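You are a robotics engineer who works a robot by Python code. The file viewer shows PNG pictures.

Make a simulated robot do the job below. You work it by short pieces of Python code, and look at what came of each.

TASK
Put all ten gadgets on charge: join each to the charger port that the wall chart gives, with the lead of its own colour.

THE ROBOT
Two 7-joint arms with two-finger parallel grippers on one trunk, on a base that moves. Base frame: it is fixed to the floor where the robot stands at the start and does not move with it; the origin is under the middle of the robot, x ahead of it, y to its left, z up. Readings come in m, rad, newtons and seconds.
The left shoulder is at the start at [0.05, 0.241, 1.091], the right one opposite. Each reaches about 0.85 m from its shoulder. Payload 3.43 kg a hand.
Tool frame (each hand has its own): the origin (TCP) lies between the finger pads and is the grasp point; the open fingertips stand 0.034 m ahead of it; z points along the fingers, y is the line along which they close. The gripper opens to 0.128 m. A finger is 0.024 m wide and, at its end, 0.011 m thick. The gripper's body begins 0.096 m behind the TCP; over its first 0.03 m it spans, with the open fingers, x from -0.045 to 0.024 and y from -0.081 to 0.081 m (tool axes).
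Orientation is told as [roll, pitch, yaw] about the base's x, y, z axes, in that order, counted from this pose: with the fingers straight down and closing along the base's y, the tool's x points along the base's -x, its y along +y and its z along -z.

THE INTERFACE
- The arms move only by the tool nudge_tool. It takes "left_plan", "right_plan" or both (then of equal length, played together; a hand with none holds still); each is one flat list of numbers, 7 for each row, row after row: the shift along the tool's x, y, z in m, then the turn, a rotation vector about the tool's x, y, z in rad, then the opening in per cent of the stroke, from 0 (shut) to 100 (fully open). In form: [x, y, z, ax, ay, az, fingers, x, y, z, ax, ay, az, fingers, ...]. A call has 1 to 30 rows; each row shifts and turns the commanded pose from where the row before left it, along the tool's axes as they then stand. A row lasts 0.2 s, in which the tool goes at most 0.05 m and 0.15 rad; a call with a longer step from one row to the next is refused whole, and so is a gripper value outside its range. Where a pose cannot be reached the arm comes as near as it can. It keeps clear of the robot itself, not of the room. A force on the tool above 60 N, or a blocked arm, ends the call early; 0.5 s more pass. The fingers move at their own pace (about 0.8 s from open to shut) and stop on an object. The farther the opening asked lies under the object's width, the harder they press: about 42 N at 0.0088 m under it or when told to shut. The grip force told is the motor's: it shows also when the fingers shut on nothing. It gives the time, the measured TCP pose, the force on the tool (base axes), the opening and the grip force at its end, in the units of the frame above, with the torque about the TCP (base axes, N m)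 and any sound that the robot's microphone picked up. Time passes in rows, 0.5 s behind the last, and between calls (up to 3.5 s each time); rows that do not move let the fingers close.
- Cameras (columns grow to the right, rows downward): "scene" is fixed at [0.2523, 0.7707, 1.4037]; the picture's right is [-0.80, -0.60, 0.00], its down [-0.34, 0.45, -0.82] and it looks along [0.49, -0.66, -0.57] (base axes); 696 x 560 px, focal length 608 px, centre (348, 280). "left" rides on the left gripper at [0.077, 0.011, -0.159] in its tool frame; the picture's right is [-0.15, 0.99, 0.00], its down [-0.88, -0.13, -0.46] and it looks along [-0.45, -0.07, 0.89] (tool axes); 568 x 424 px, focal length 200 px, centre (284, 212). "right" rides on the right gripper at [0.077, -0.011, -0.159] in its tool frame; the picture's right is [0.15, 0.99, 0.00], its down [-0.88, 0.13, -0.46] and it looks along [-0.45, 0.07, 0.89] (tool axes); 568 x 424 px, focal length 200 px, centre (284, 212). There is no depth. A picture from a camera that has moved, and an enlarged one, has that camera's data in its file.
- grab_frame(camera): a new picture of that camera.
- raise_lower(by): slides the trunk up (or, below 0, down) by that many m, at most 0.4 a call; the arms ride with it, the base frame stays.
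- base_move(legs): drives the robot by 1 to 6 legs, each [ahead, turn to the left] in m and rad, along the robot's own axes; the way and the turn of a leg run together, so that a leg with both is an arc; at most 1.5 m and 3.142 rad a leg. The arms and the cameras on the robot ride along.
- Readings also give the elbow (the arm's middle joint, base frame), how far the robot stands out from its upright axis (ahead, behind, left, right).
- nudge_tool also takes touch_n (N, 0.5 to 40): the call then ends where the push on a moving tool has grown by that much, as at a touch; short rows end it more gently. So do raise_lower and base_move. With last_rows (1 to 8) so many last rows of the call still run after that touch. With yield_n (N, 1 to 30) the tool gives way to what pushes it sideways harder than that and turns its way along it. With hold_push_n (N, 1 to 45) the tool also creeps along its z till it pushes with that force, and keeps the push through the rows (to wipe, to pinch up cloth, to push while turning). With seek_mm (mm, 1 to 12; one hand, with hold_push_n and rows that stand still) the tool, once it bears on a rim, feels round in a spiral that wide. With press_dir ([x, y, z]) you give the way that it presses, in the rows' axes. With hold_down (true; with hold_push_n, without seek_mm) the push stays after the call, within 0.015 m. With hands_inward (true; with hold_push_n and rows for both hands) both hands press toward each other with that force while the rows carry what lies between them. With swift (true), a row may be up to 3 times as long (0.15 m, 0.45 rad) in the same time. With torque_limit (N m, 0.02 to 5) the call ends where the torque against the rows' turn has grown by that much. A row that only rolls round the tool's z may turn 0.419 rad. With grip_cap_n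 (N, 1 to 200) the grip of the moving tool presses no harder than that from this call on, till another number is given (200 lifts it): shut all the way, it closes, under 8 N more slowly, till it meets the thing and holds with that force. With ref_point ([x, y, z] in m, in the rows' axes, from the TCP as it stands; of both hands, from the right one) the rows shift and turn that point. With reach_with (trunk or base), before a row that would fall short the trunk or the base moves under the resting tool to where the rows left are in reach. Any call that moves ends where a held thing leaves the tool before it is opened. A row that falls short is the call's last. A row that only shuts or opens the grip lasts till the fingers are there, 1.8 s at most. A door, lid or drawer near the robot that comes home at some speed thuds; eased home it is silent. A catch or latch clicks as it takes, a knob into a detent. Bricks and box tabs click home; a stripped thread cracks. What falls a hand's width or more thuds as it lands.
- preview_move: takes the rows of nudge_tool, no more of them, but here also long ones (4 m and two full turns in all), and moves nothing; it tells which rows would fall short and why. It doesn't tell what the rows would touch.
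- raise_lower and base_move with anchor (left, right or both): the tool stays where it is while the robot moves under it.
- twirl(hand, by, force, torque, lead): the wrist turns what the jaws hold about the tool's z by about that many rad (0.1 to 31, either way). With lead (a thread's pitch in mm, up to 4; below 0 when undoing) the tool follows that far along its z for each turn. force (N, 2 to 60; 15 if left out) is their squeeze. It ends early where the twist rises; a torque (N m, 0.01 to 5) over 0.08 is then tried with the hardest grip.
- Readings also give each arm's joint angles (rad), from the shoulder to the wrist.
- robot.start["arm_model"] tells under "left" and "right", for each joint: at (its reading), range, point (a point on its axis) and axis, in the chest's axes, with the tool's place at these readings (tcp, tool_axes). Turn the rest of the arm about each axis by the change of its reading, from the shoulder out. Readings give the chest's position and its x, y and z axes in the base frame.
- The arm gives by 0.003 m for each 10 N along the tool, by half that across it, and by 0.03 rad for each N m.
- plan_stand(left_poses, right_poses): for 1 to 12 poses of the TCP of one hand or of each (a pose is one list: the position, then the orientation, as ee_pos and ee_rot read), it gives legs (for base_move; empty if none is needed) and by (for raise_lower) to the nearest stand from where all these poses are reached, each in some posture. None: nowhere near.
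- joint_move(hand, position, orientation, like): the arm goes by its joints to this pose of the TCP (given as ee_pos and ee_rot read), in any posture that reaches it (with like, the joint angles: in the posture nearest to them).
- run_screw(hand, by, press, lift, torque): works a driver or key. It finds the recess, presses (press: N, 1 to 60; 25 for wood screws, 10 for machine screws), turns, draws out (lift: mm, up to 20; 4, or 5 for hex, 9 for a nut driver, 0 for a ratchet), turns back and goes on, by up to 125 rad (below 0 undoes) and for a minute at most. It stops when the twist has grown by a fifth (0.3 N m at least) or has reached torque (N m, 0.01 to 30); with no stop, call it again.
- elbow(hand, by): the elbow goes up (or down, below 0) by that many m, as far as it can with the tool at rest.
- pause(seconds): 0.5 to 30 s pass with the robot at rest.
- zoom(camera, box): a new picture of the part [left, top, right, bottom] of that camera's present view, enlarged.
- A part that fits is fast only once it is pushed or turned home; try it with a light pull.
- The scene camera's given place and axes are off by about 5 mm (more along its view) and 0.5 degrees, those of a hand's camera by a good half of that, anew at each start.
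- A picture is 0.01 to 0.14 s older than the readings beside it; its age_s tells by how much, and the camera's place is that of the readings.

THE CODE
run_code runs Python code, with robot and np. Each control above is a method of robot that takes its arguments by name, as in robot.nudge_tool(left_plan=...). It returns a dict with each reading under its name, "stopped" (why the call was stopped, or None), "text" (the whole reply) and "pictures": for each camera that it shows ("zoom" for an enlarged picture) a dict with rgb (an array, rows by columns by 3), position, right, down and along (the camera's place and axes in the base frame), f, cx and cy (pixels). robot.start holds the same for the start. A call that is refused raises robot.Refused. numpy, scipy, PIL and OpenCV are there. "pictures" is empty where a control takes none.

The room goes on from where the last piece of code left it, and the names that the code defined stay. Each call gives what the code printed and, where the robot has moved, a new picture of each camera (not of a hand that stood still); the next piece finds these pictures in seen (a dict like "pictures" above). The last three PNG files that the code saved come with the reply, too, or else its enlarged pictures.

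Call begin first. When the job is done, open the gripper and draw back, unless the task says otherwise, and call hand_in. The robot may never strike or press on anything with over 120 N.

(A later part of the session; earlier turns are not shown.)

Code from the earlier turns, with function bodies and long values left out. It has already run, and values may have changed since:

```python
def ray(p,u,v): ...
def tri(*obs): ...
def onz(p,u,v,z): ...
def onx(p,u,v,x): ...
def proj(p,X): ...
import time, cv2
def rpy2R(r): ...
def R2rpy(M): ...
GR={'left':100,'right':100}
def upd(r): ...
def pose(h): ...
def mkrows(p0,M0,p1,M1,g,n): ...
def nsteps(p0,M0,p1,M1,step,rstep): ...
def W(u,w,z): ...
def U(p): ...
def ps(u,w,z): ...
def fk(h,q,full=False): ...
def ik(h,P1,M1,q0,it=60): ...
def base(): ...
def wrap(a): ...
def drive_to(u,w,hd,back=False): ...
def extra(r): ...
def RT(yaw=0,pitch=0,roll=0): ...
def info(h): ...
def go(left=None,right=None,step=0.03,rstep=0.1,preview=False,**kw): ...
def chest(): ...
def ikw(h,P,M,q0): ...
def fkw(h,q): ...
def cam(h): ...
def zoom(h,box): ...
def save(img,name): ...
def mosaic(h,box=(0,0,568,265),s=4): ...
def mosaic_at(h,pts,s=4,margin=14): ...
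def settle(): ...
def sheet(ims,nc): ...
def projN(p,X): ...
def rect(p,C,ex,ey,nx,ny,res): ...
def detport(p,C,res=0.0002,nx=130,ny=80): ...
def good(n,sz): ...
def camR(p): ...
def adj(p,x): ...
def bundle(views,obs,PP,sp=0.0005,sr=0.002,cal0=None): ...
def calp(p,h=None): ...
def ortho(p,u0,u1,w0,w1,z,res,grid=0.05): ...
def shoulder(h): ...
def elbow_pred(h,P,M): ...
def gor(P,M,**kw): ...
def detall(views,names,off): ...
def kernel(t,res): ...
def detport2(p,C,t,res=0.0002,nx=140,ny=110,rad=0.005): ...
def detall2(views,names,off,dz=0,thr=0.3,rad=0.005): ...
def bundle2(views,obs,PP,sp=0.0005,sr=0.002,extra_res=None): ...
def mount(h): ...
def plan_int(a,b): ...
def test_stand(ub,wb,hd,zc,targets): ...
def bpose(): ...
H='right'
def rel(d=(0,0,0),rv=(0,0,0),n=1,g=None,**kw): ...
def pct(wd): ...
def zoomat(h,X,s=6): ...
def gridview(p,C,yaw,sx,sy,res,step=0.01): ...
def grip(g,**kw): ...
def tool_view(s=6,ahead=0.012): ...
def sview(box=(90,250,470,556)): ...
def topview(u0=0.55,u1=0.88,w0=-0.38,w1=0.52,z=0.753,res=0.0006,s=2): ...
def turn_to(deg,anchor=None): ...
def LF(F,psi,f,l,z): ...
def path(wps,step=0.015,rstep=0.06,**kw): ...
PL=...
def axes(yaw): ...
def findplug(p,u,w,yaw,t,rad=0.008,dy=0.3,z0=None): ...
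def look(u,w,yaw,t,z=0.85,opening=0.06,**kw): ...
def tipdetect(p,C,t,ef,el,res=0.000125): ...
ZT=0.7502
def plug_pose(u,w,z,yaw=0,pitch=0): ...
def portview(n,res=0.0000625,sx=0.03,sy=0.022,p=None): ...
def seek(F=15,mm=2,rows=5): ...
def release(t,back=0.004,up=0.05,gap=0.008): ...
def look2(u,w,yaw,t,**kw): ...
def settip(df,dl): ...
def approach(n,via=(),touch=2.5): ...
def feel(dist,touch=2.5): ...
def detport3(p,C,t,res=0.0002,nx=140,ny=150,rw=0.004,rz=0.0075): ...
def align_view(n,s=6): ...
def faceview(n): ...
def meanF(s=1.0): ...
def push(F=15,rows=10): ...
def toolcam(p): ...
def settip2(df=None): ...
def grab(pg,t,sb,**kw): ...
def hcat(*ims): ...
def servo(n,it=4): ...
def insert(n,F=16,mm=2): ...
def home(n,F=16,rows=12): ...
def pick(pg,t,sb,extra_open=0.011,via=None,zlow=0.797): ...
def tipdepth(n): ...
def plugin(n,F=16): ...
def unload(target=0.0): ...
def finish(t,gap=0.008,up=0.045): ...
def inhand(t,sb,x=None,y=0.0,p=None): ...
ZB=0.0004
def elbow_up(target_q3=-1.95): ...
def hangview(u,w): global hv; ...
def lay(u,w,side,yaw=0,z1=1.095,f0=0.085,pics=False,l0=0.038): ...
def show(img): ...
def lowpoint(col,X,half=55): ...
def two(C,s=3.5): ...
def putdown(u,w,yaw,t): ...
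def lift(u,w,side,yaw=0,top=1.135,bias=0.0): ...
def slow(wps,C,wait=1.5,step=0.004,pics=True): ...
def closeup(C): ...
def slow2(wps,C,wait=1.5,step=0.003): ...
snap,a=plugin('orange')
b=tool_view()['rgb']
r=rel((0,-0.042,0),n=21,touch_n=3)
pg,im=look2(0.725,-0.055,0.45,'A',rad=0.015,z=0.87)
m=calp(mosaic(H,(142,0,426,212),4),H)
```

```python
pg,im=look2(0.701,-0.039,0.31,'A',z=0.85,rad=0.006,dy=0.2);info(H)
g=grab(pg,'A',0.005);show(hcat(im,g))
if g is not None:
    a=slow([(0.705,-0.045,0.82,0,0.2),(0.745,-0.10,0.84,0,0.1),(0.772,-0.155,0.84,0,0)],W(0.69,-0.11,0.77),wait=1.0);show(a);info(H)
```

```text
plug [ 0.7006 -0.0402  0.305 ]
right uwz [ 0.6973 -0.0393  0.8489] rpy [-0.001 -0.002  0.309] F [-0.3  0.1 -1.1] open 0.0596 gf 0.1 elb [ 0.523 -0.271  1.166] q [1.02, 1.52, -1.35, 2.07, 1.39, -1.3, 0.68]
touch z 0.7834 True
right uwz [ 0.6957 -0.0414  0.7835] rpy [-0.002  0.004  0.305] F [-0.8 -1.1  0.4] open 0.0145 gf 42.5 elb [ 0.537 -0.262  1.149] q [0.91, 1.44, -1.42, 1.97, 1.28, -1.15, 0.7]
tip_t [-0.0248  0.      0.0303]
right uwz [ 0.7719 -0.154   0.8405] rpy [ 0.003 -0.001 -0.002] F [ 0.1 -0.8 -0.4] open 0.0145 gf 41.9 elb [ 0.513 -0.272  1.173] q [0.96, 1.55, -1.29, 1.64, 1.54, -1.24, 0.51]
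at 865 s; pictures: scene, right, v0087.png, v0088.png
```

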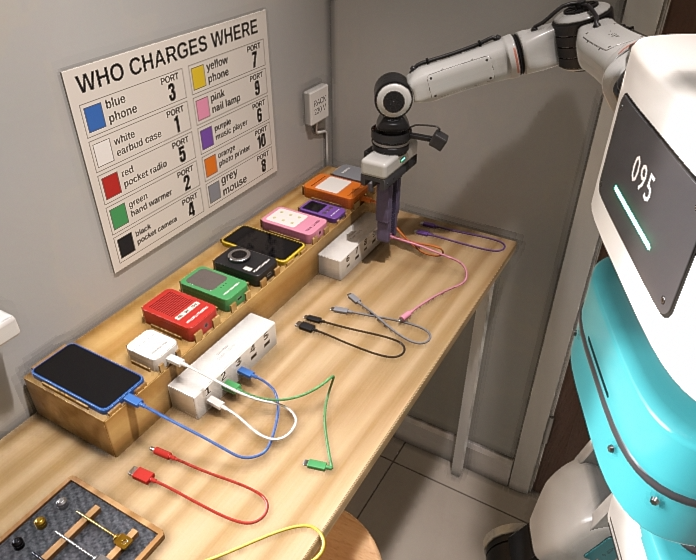

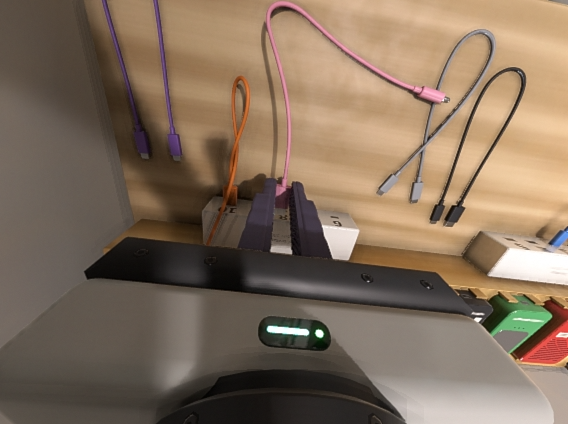

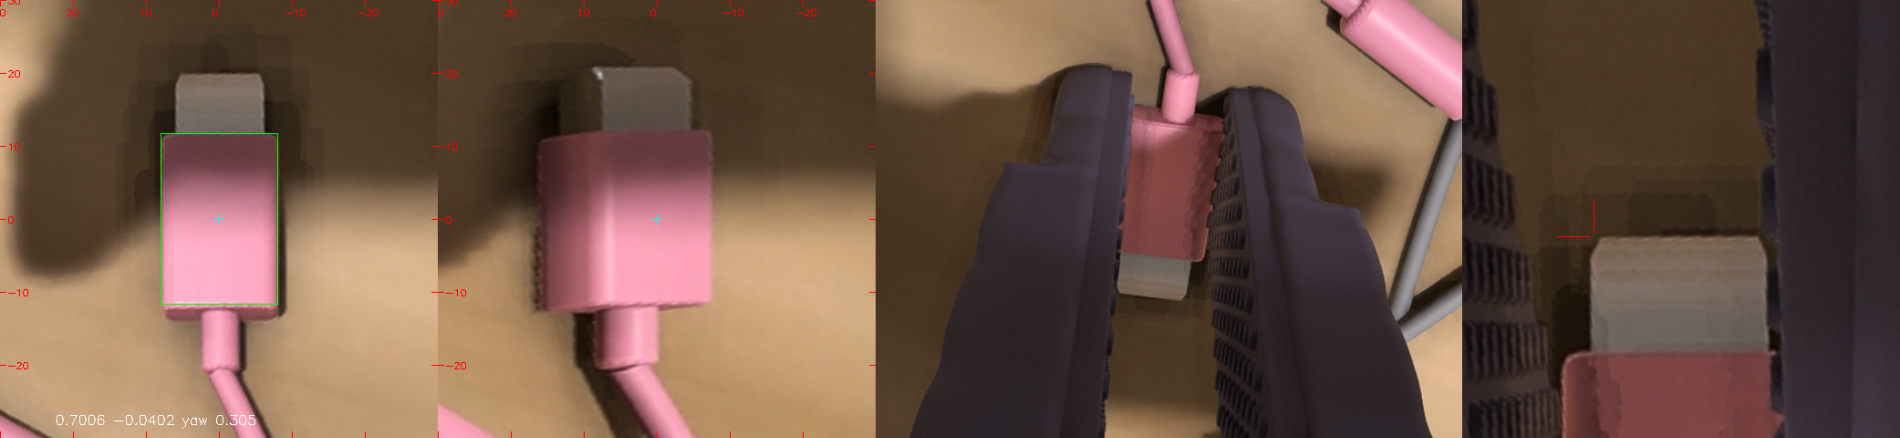

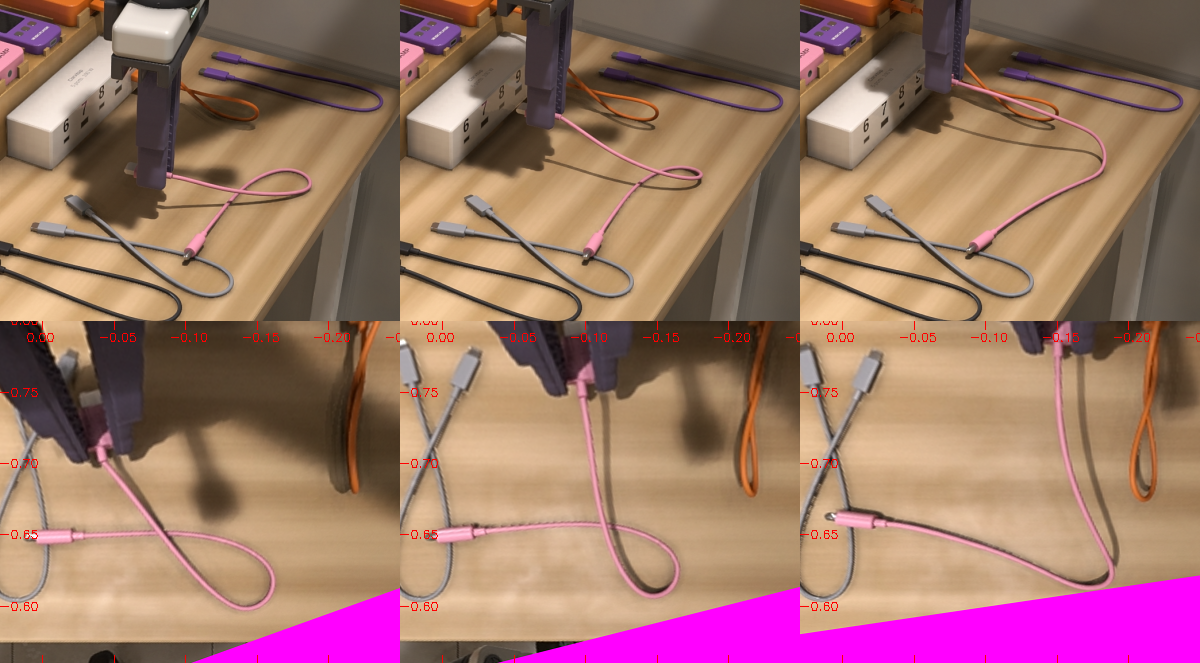

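```python
e,im=approach('p9',[(W(0.775,-0.168,0.805),RT())]);im,ok,dw,dz=servo('p9')
snap=None
if ok and abs(dw)<0.001: snap,a=plugin('p9');im=hcat(im,a,tool_view()['rgb'])
show(im)
if snap:
    finish('A',gap=0.006,up=0.075)
    pg,im=look2(0.662,-0.016,1.37,'B',rad=0.015,z=0.87);info(H);show(im)
```

```text
right uwz [ 0.7797 -0.1815  0.8018] rpy [-0.004  0.005 -0.   ] F [-0.   0.6  0.2] open 0.0145 gf 42.3 elb [ 0.523 -0.272  1.161] q [0.89, 1.51, -1.32, 1.5, 1.56, -1.15, 0.41]
p9 score 0.38 port-map [-0.7  0.5 -0.3] port-tip [ 7.7  2.2 -0.9] by ee [ 8.3 -0.  -2. ] ypr [-0.003  0.001 -0.004]
p9 score 0.40 port-map [-0.7  0.5 -0.3] port-tip [ 7.7  2.3 -0.9] by ee [ 8.3 -0.  -2. ] ypr [-0.004  0.001 -0.004]
p9 score 0.37 port-map [0.6 0.1 0.4] port-tip [ 5.9 -0.2  1.1] by ee [ 5.5 -1.1  0.4] ypr [ 0.006  0.003 -0.002]
p9 score 0.36 port-map [-0.1  0.2 -0. ] port-tip [5.7 0.  0.3] by ee [ 5.8 -1.  -1.3] ypr [ 0.006  0.001 -0.003]
advance [ 8.4 -1.1 -0.5] tip-port [2.4 0.  0.6] clock 872.4 snap False
right uwz [ 0.7906 -0.1817  0.8006] rpy [-0.003  0.014  0.006] F [-7.8  1.   3. ] open 0.0145 gf 42.0 elb [ 0.531 -0.267  1.156] q [0.9, 1.47, -1.31, 1.44, 1.57, -1.18, 0.37]
  >> heard: snap
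advance [7.4 0.4 1. ] tip-port [9.3 0.6 1.2] clock 875.0 snap True
right uwz [ 0.7981 -0.1812  0.8016] rpy [-0.002  0.029  0.008] F [-15.3   1.8   4.8] open 0.0145 gf 42.0 elb [ 0.541 -0.256  1.152] q [0.92, 1.44, -1.3, 1.39, 1.57, -1.21, 0.35]
pull test [ 2.6  0.5 -0.3] moved mm [-0.2 -0.1 -0.1]
rest [0.3 0.6 0.3]
plug [ 0.6469 -0.0194  1.55  ]
right uwz [ 0.6625 -0.0189  0.8704] rpy [0.002 0.003 1.366] F [ 1.3 -1.   0.5] open 0.0598 gf 0.0 elb [ 0.519 -0.272  1.172] q [0.9, 1.54, -1.18, 2.22, 1.39, -1.37, -0.25]
at 893 s; pictures: scene, right, v0089.png, v0090.png
```

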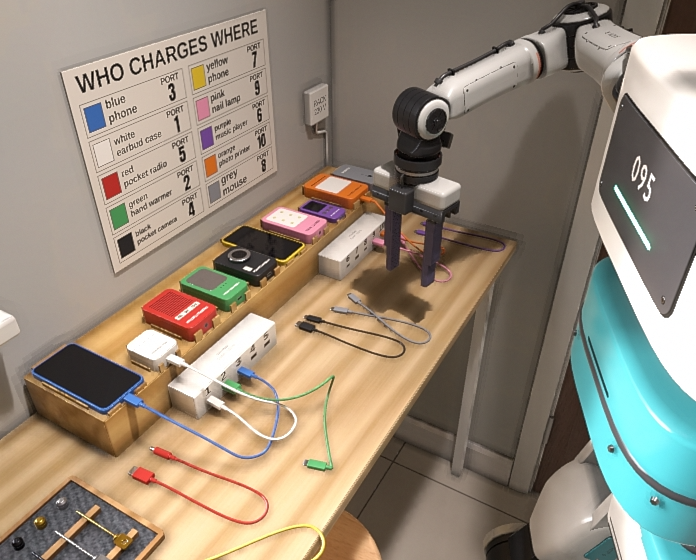

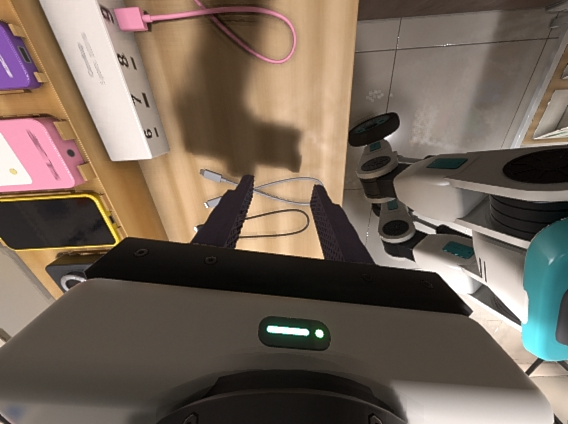

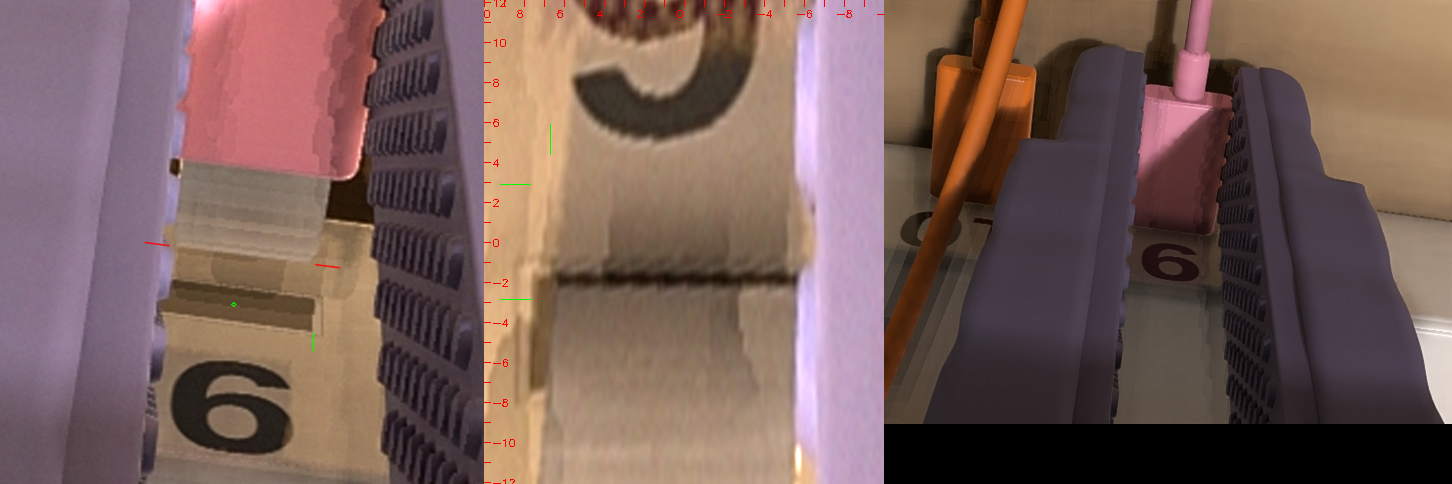

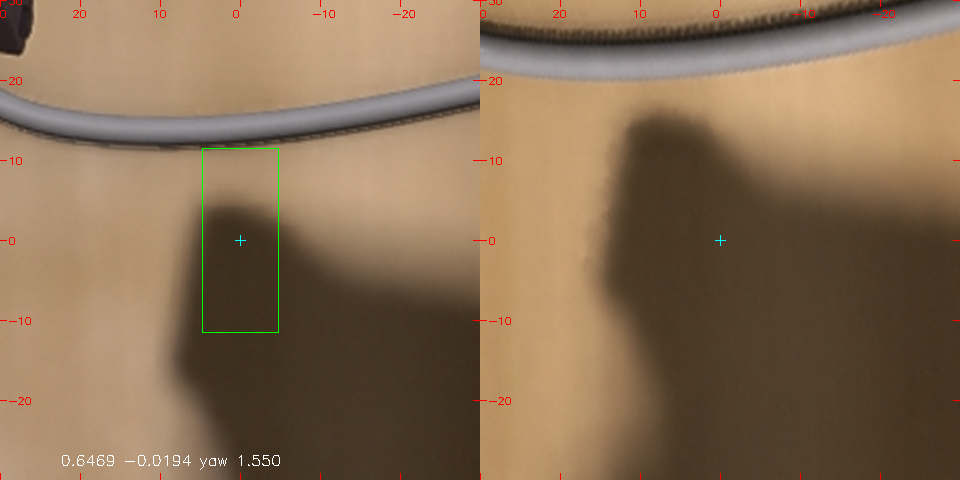

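```python
path([(W(0.76,-0.16,0.90),RT())],step=0.02,rstep=0.12);settle()
m=calp(mosaic(H,(142,0,426,212),4),H)
show(hcat(ortho(m,0.58,0.83,-0.33,-0.05,0.754,0.0004),zoomat('scene',W(0.75,-0.22,0.76),6)['rgb']))
```

```text
at 896 s; pictures: scene, right, v0091.png
```

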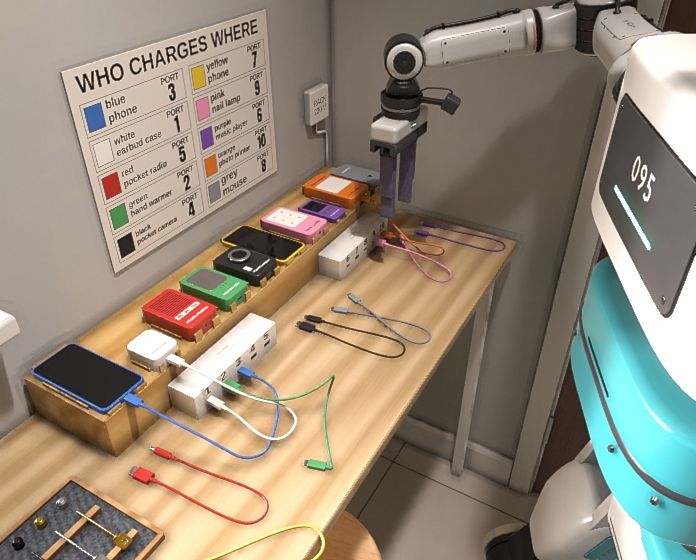

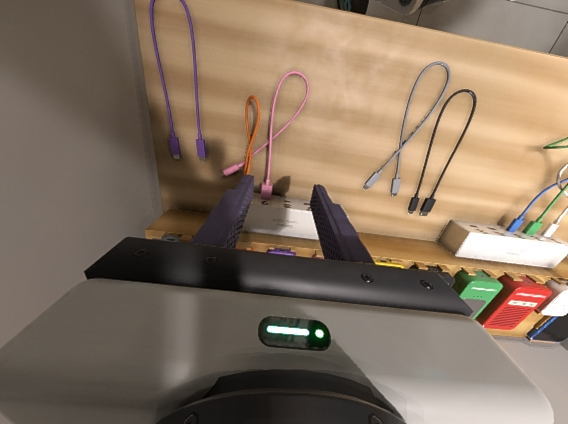

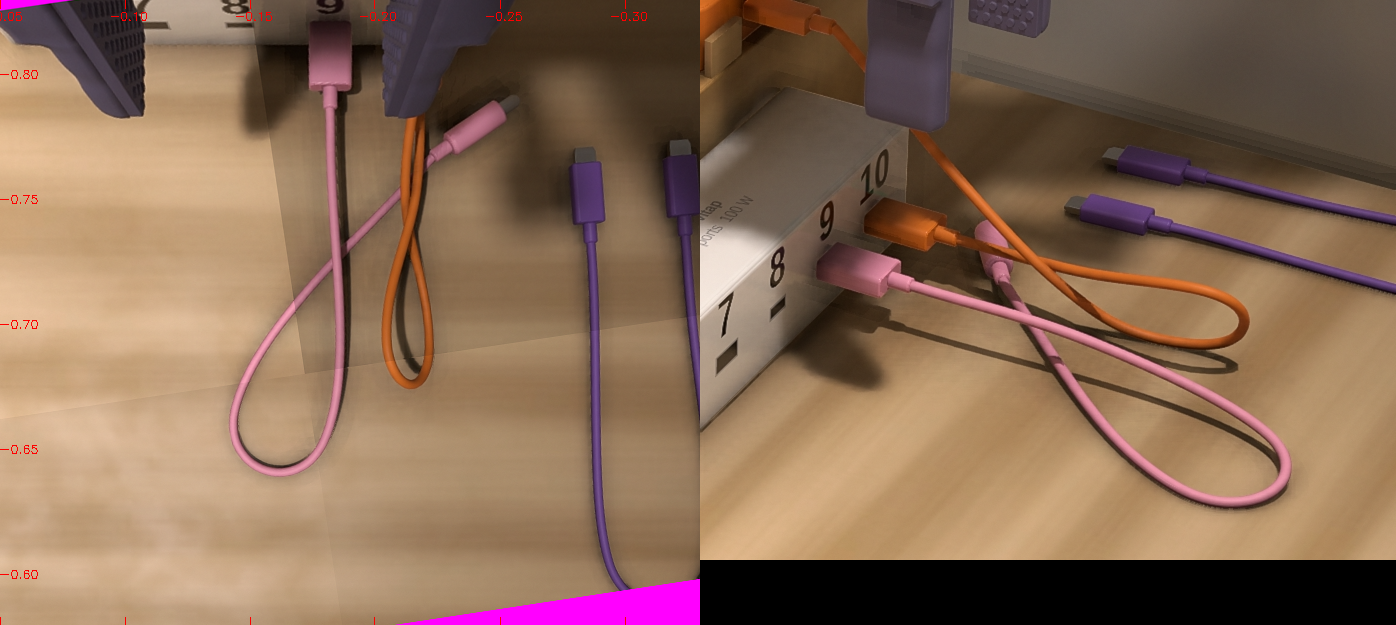

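```python
turn_to(32,'right')
pg,im=look2(0.779,-0.241,-0.9,'B',rad=0.008,z=0.885,opening=0.05);info(H);show(im)
C=W(0.78,-0.235,0.755);show(gridview(zoomat(H,C,5),C,0,0.1,0.1,0.000125))
```

```text
base [ 0.2224  0.198  32.0038]
plug [ 0.7788 -0.239  -0.975 ]
right uwz [ 0.7757 -0.2382  0.8859] rpy [ 0.004  0.002 -0.898] F [-0.  -0.4 -0.7] open 0.05 gf 0.0 elb [ 0.499 -0.265  1.239] q [0.91, 1.91, -1.36, 1.55, 1.81, -1.16, 1.07]
at 901 s; pictures: scene, right, left, v0092.png, v0093.png
```

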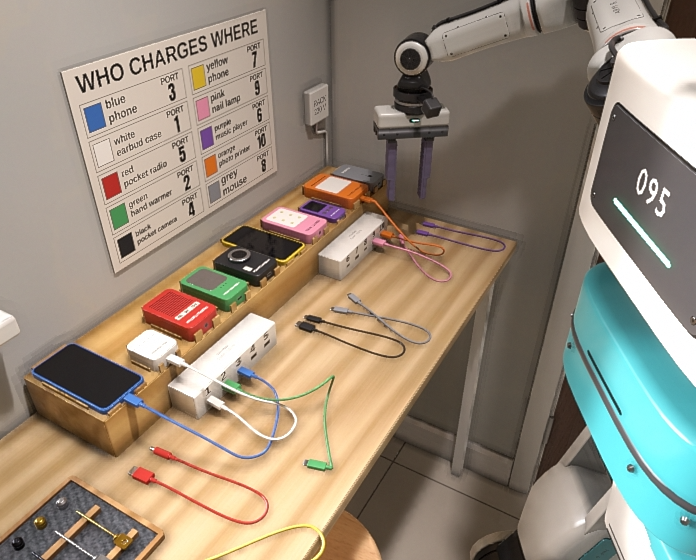

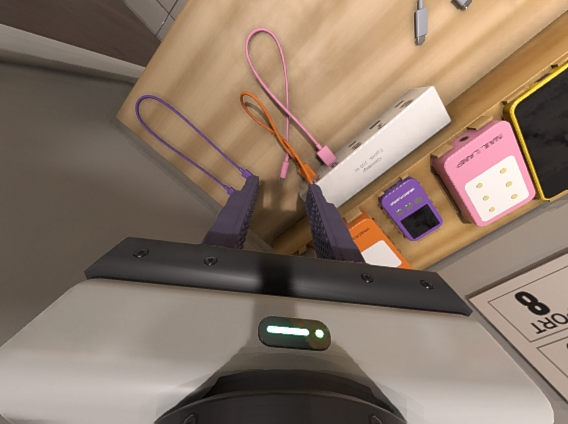

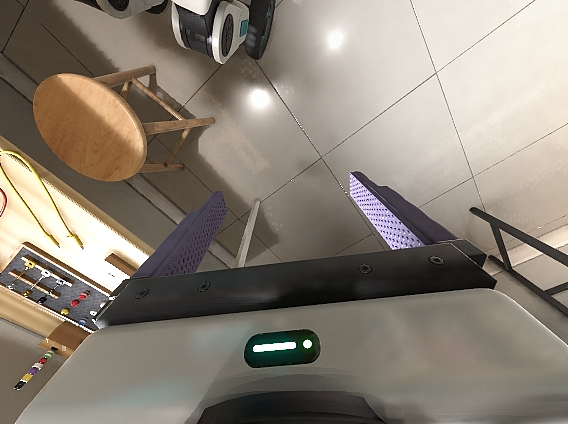

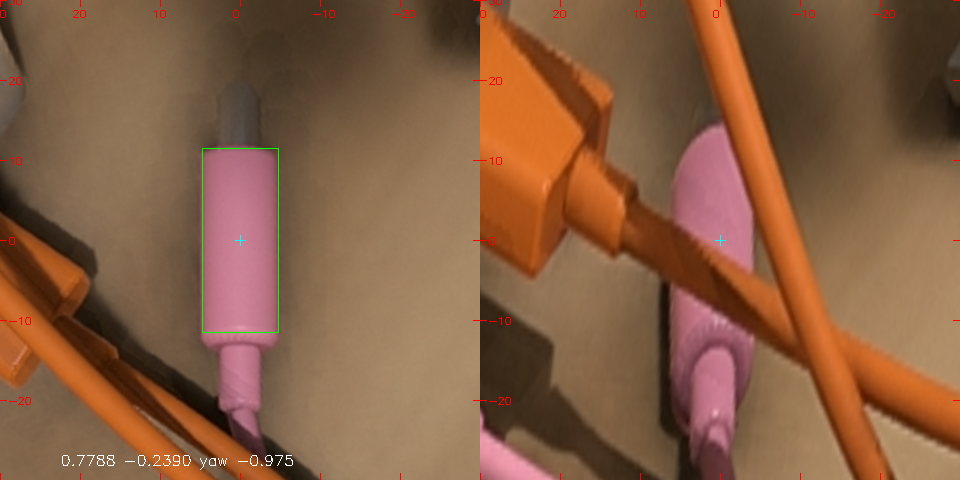

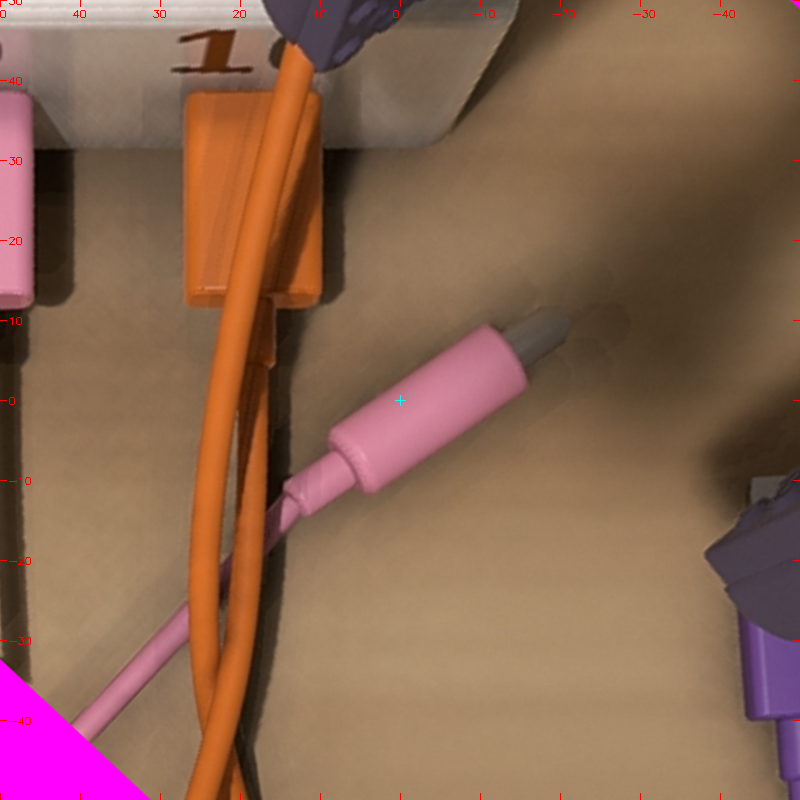

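```python
def pick_at(u,w,yaw,t,opening,via=None,sb=0.0):
    d=PL[t];ef,el=axes(yaw);c=U(W(u,w,0)+ef*(sb+0.012-d['l']/2))
    return pick((c[0],c[1],yaw),t,sb,extra_open=opening-d['w'],via=via,zlow=0.81)
im=pick_at(0.7825,-0.2475,-0.85,'B',0.0175,via=[(-0.004,-0.004,0.87),(-0.004,-0.004,0.83)],sb=-0.009)
show(hcat(im if im is not None else tool_view()['rgb'],zoomat('scene',W(0.77,-0.22,0.77),6)['rgb']))
```

```text
touch z 0.7841 True
right uwz [ 0.7823 -0.249   0.7845] rpy [ 0.005  0.004 -0.851] F [0.6 0.7 0. ] open 0.0084 gf 41.7 elb [ 0.543 -0.253  1.201] q [0.83, 1.72, -1.55, 1.36, 1.88, -0.91, 0.94]
at 910 s; pictures: scene, right, v0094.png
```

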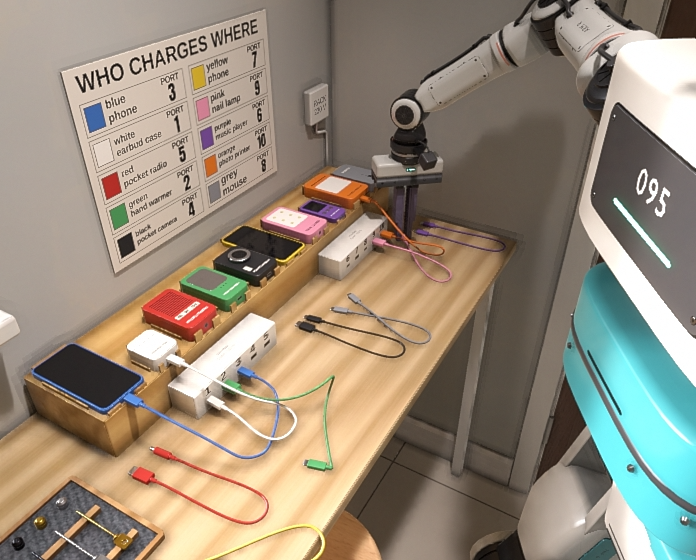

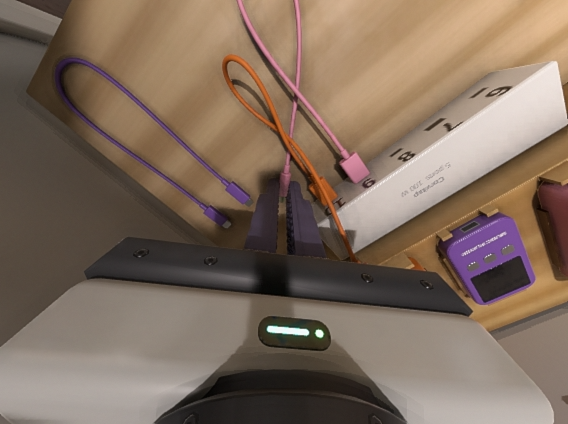

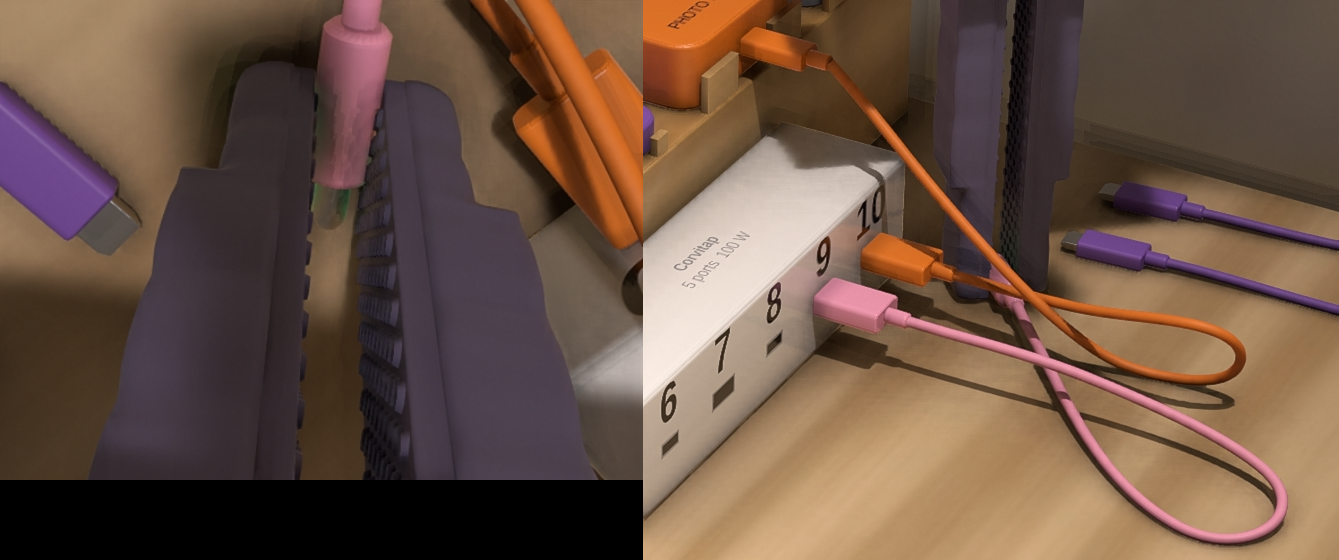

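```python
print(PL,ZB)
info(H)
p=robot.grab_frame(camera='scene')['pictures']['scene'];show(cv2.resize(p['rgb'],None,fx=2,fy=2,interpolation=cv2.INTER_CUBIC))
show(ortho(calp(mosaic(H,(142,0,426,212),4),H),0.58,0.87,-0.36,0.0,ZT+0.003,0.0003))
show(cv2.resize(robot.grab_frame(camera='right')['pictures']['right']['rgb'],None,fx=2.5,fy=2.5,interpolation=cv2.INTER_CUBIC))
```

```text
{'A': {'w': 0.016, 'l': 0.0233, 'h': 0.008, 'tw': 0.012, 'tl': 0.009, 'th': 0.0045}, 'C': {'w': 0.0115, 'l': 0.023, 'h': 0.0065, 'tw': 0.0083, 'tl': 0.0062, 'th': 0.0026}, 'B': {'w': 0.0095, 'l': 0.023, 'h': 0.0095, 'tw': 0.0055, 'tl': 0.008, 'th': 0.0055}} 0.0004
right uwz [ 0.7823 -0.249   0.7845] rpy [ 0.005  0.004 -0.851] F [0.6 0.7 0. ] open 0.0084 gf 41.7 elb [ 0.543 -0.253  1.201] q [0.83, 1.72, -1.55, 1.36, 1.88, -0.91, 0.94]
at 910 s; pictures: v0095.png, v0096.png, v0097.png
```

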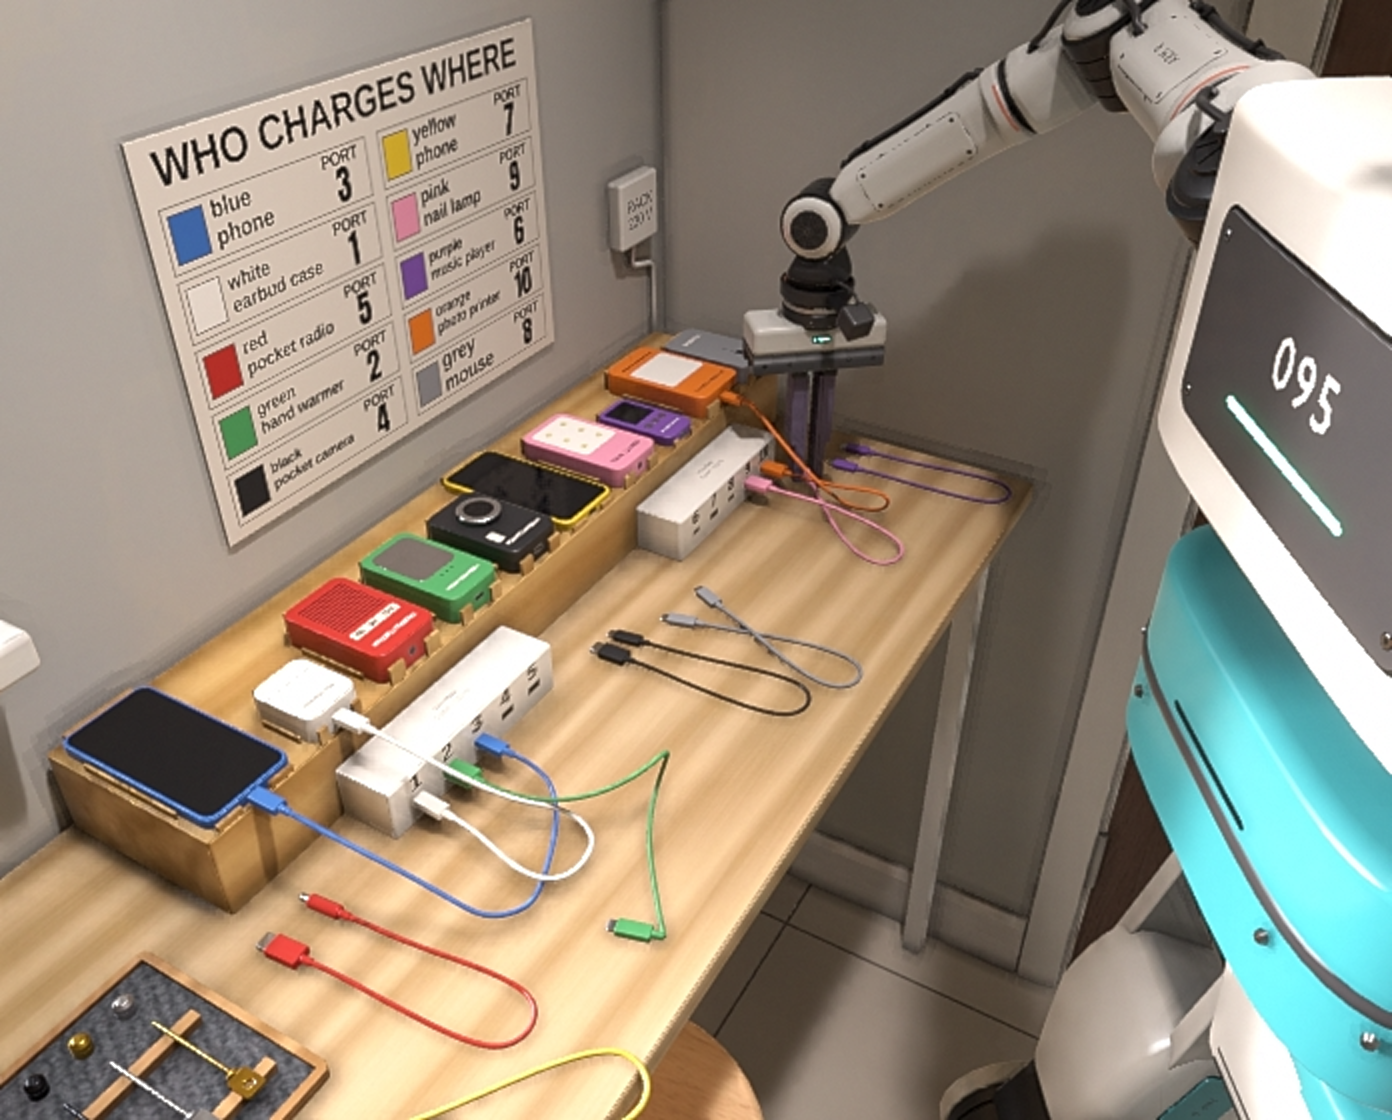

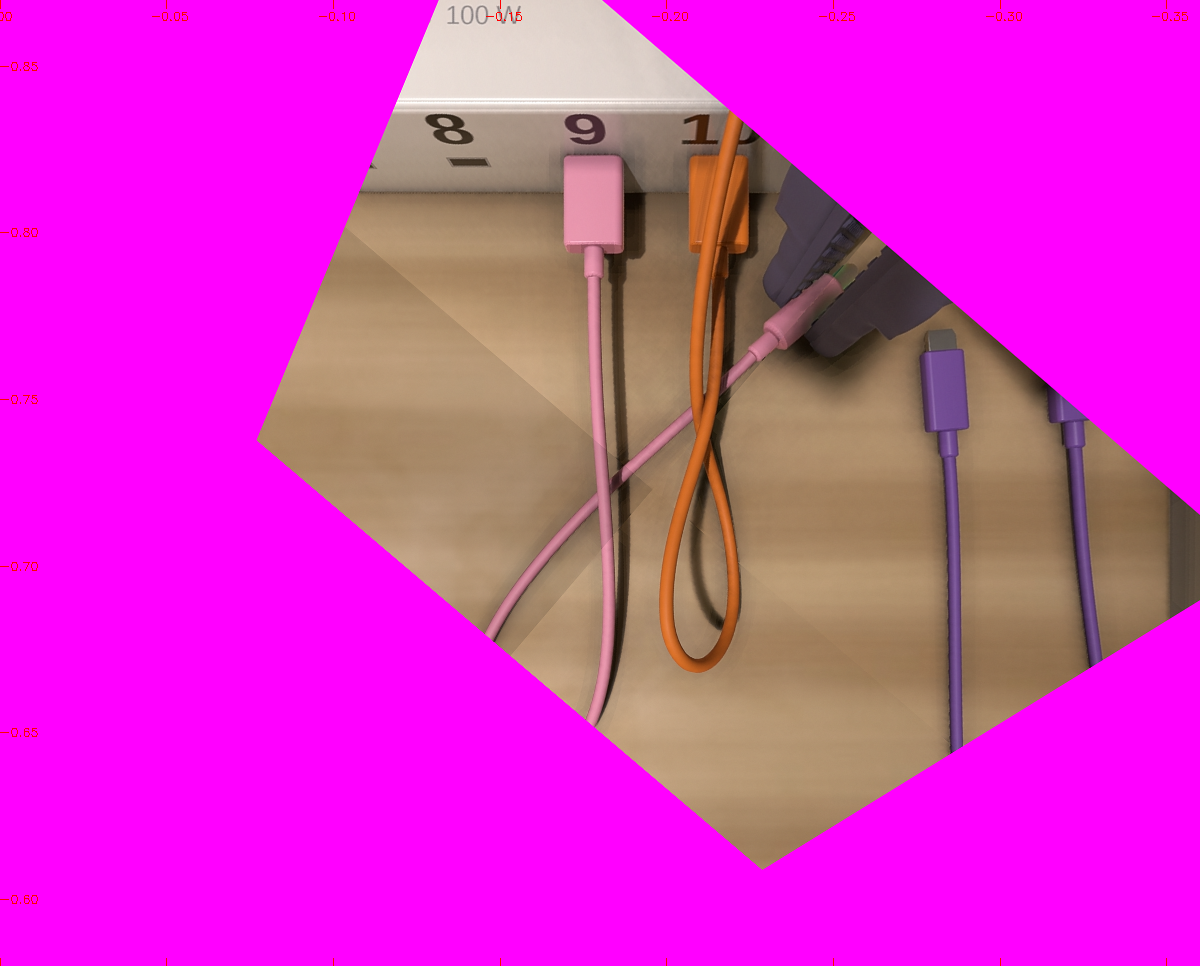

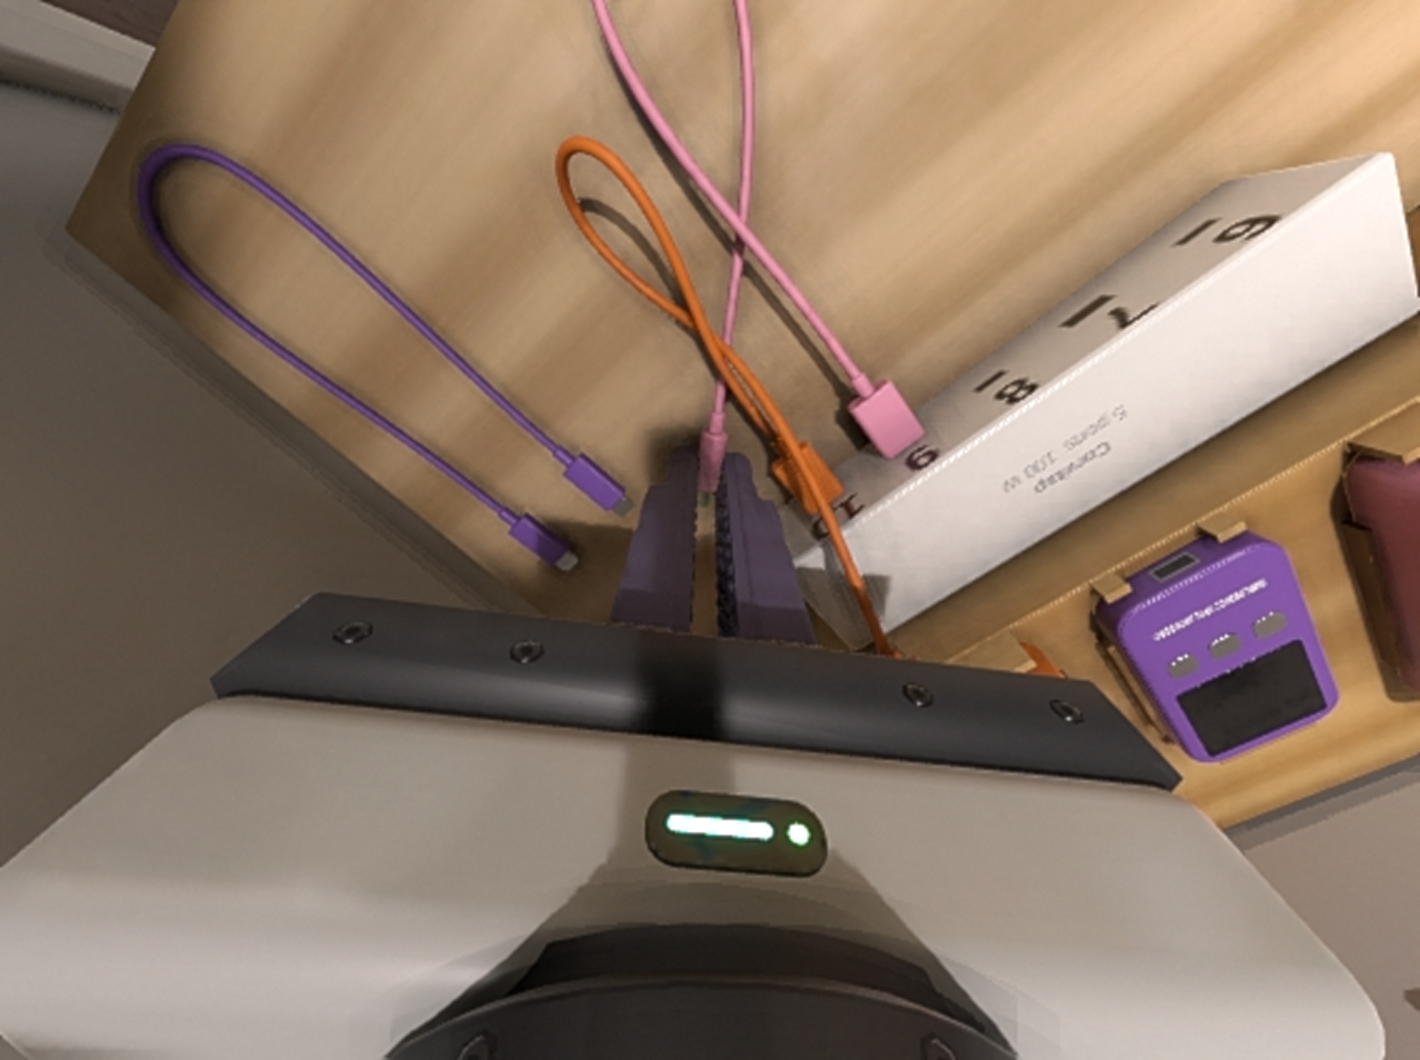

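```python
path([(W(0.7823,-0.249,0.7885),RT(-0.85)),(W(0.75,-0.251,0.7885),RT(-0.85)),(W(0.70,-0.253,0.7885),RT(-0.85))],step=0.004);settle();info(H)
a=zoomat('scene',W(0.68,-0.2,0.76),4)['rgb']
path([(W(0.65,-0.253,0.7885),RT(-0.85))],step=0.004);settle();info(H)
b=zoomat('scene',W(0.68,-0.2,0.76),4)['rgb']
show(hcat(a,b,robot.grab_frame(camera='right')['pictures']['right']['rgb']))
```

```text
right uwz [ 0.7005 -0.252   0.7886] rpy [-0.006 -0.004 -0.85 ] F [ 0.4 -0.  -0.4] open 0.0084 gf 42.2 elb [ 0.495 -0.266  1.246] q [0.77, 1.93, -1.64, 1.67, 1.83, -0.73, 1.03]
right uwz [ 0.6504 -0.2542  0.7888] rpy [ 0.004  0.004 -0.843] F [ 0.2  0.1 -0.3] open 0.0084 gf 41.7 elb [ 0.474 -0.267  1.27 ] q [0.74, 2.03, -1.74, 1.82, 1.82, -0.61, 1.02]
at 919 s; pictures: scene, right, v0098.png
```

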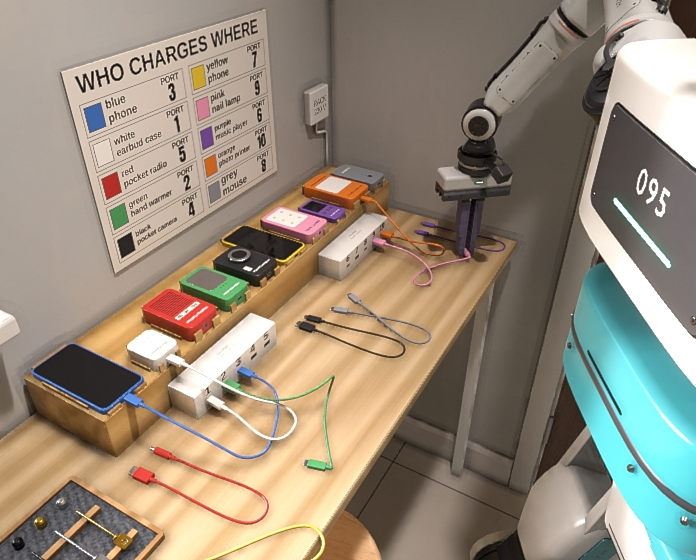

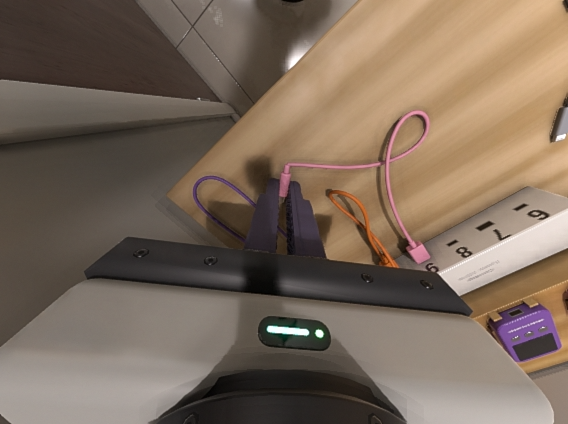

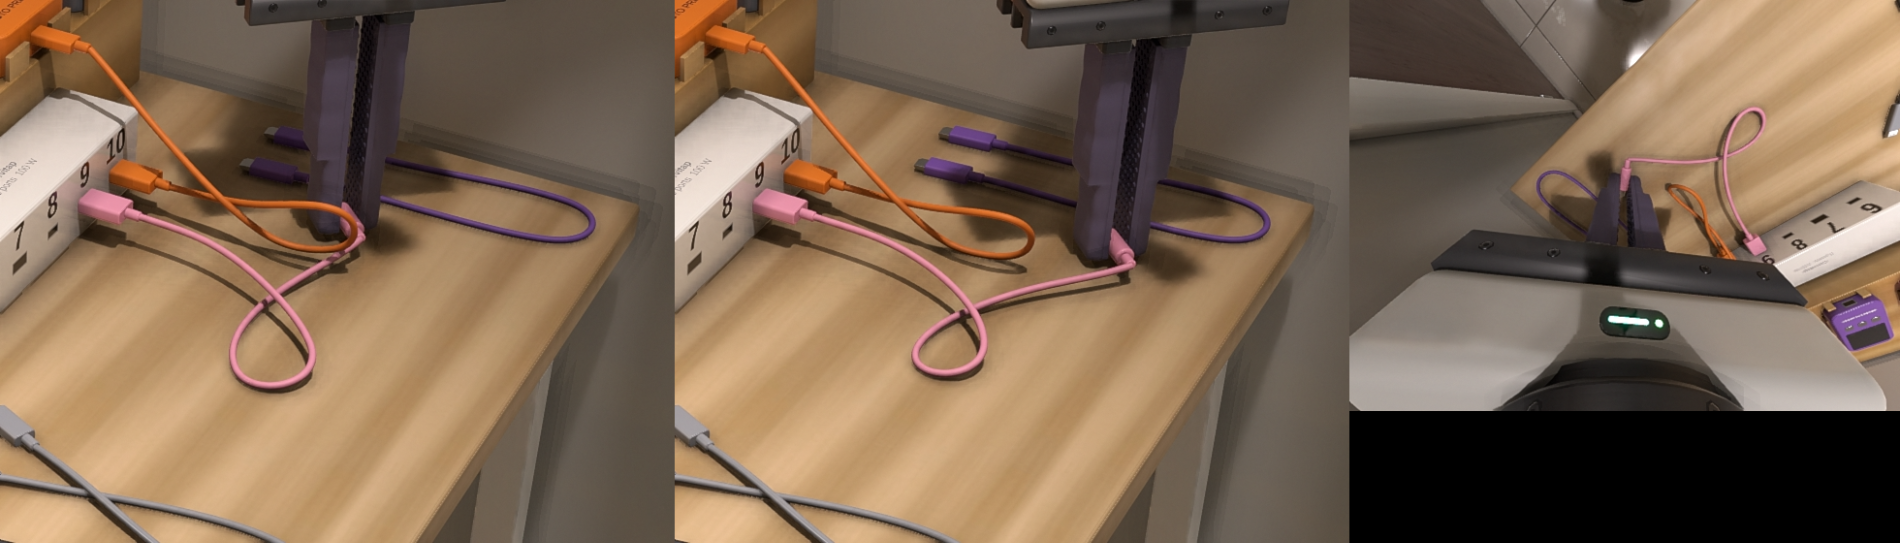

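```python
C=W(0.66,-0.15,0.76)
path([(W(0.61,-0.24,0.789),RT(-0.6)),(W(0.59,-0.19,0.789),RT(-0.3))],step=0.005,rstep=0.04);settle();info(H)
a=zoomat('scene',C,4)['rgb']
path([(W(0.585,-0.13,0.789),RT(0))],step=0.005,rstep=0.04);settle();info(H)
b=zoomat('scene',C,4)['rgb']
show(hcat(a,b,robot.grab_frame(camera='right')['pictures']['right']['rgb']))
```

```text
right uwz [ 0.5887 -0.19    0.788 ] rpy [-0.003 -0.003 -0.308] F [ 0.3 -0.1 -0.5] open 0.0084 gf 42.3 elb [ 0.467 -0.261  1.289] q [0.65, 2.1, -1.75, 2.15, 1.37, -0.5, 0.98]
right uwz [ 0.5859 -0.1312  0.7896] rpy [0.002 0.001 0.004] F [-0.2  0.2  0.6] open 0.0084 gf 41.7 elb [ 0.481 -0.262  1.276] q [0.64, 2.03, -1.67, 2.29, 1.15, -0.61, 1.01]
at 928 s; pictures: scene, right, v0099.png
```

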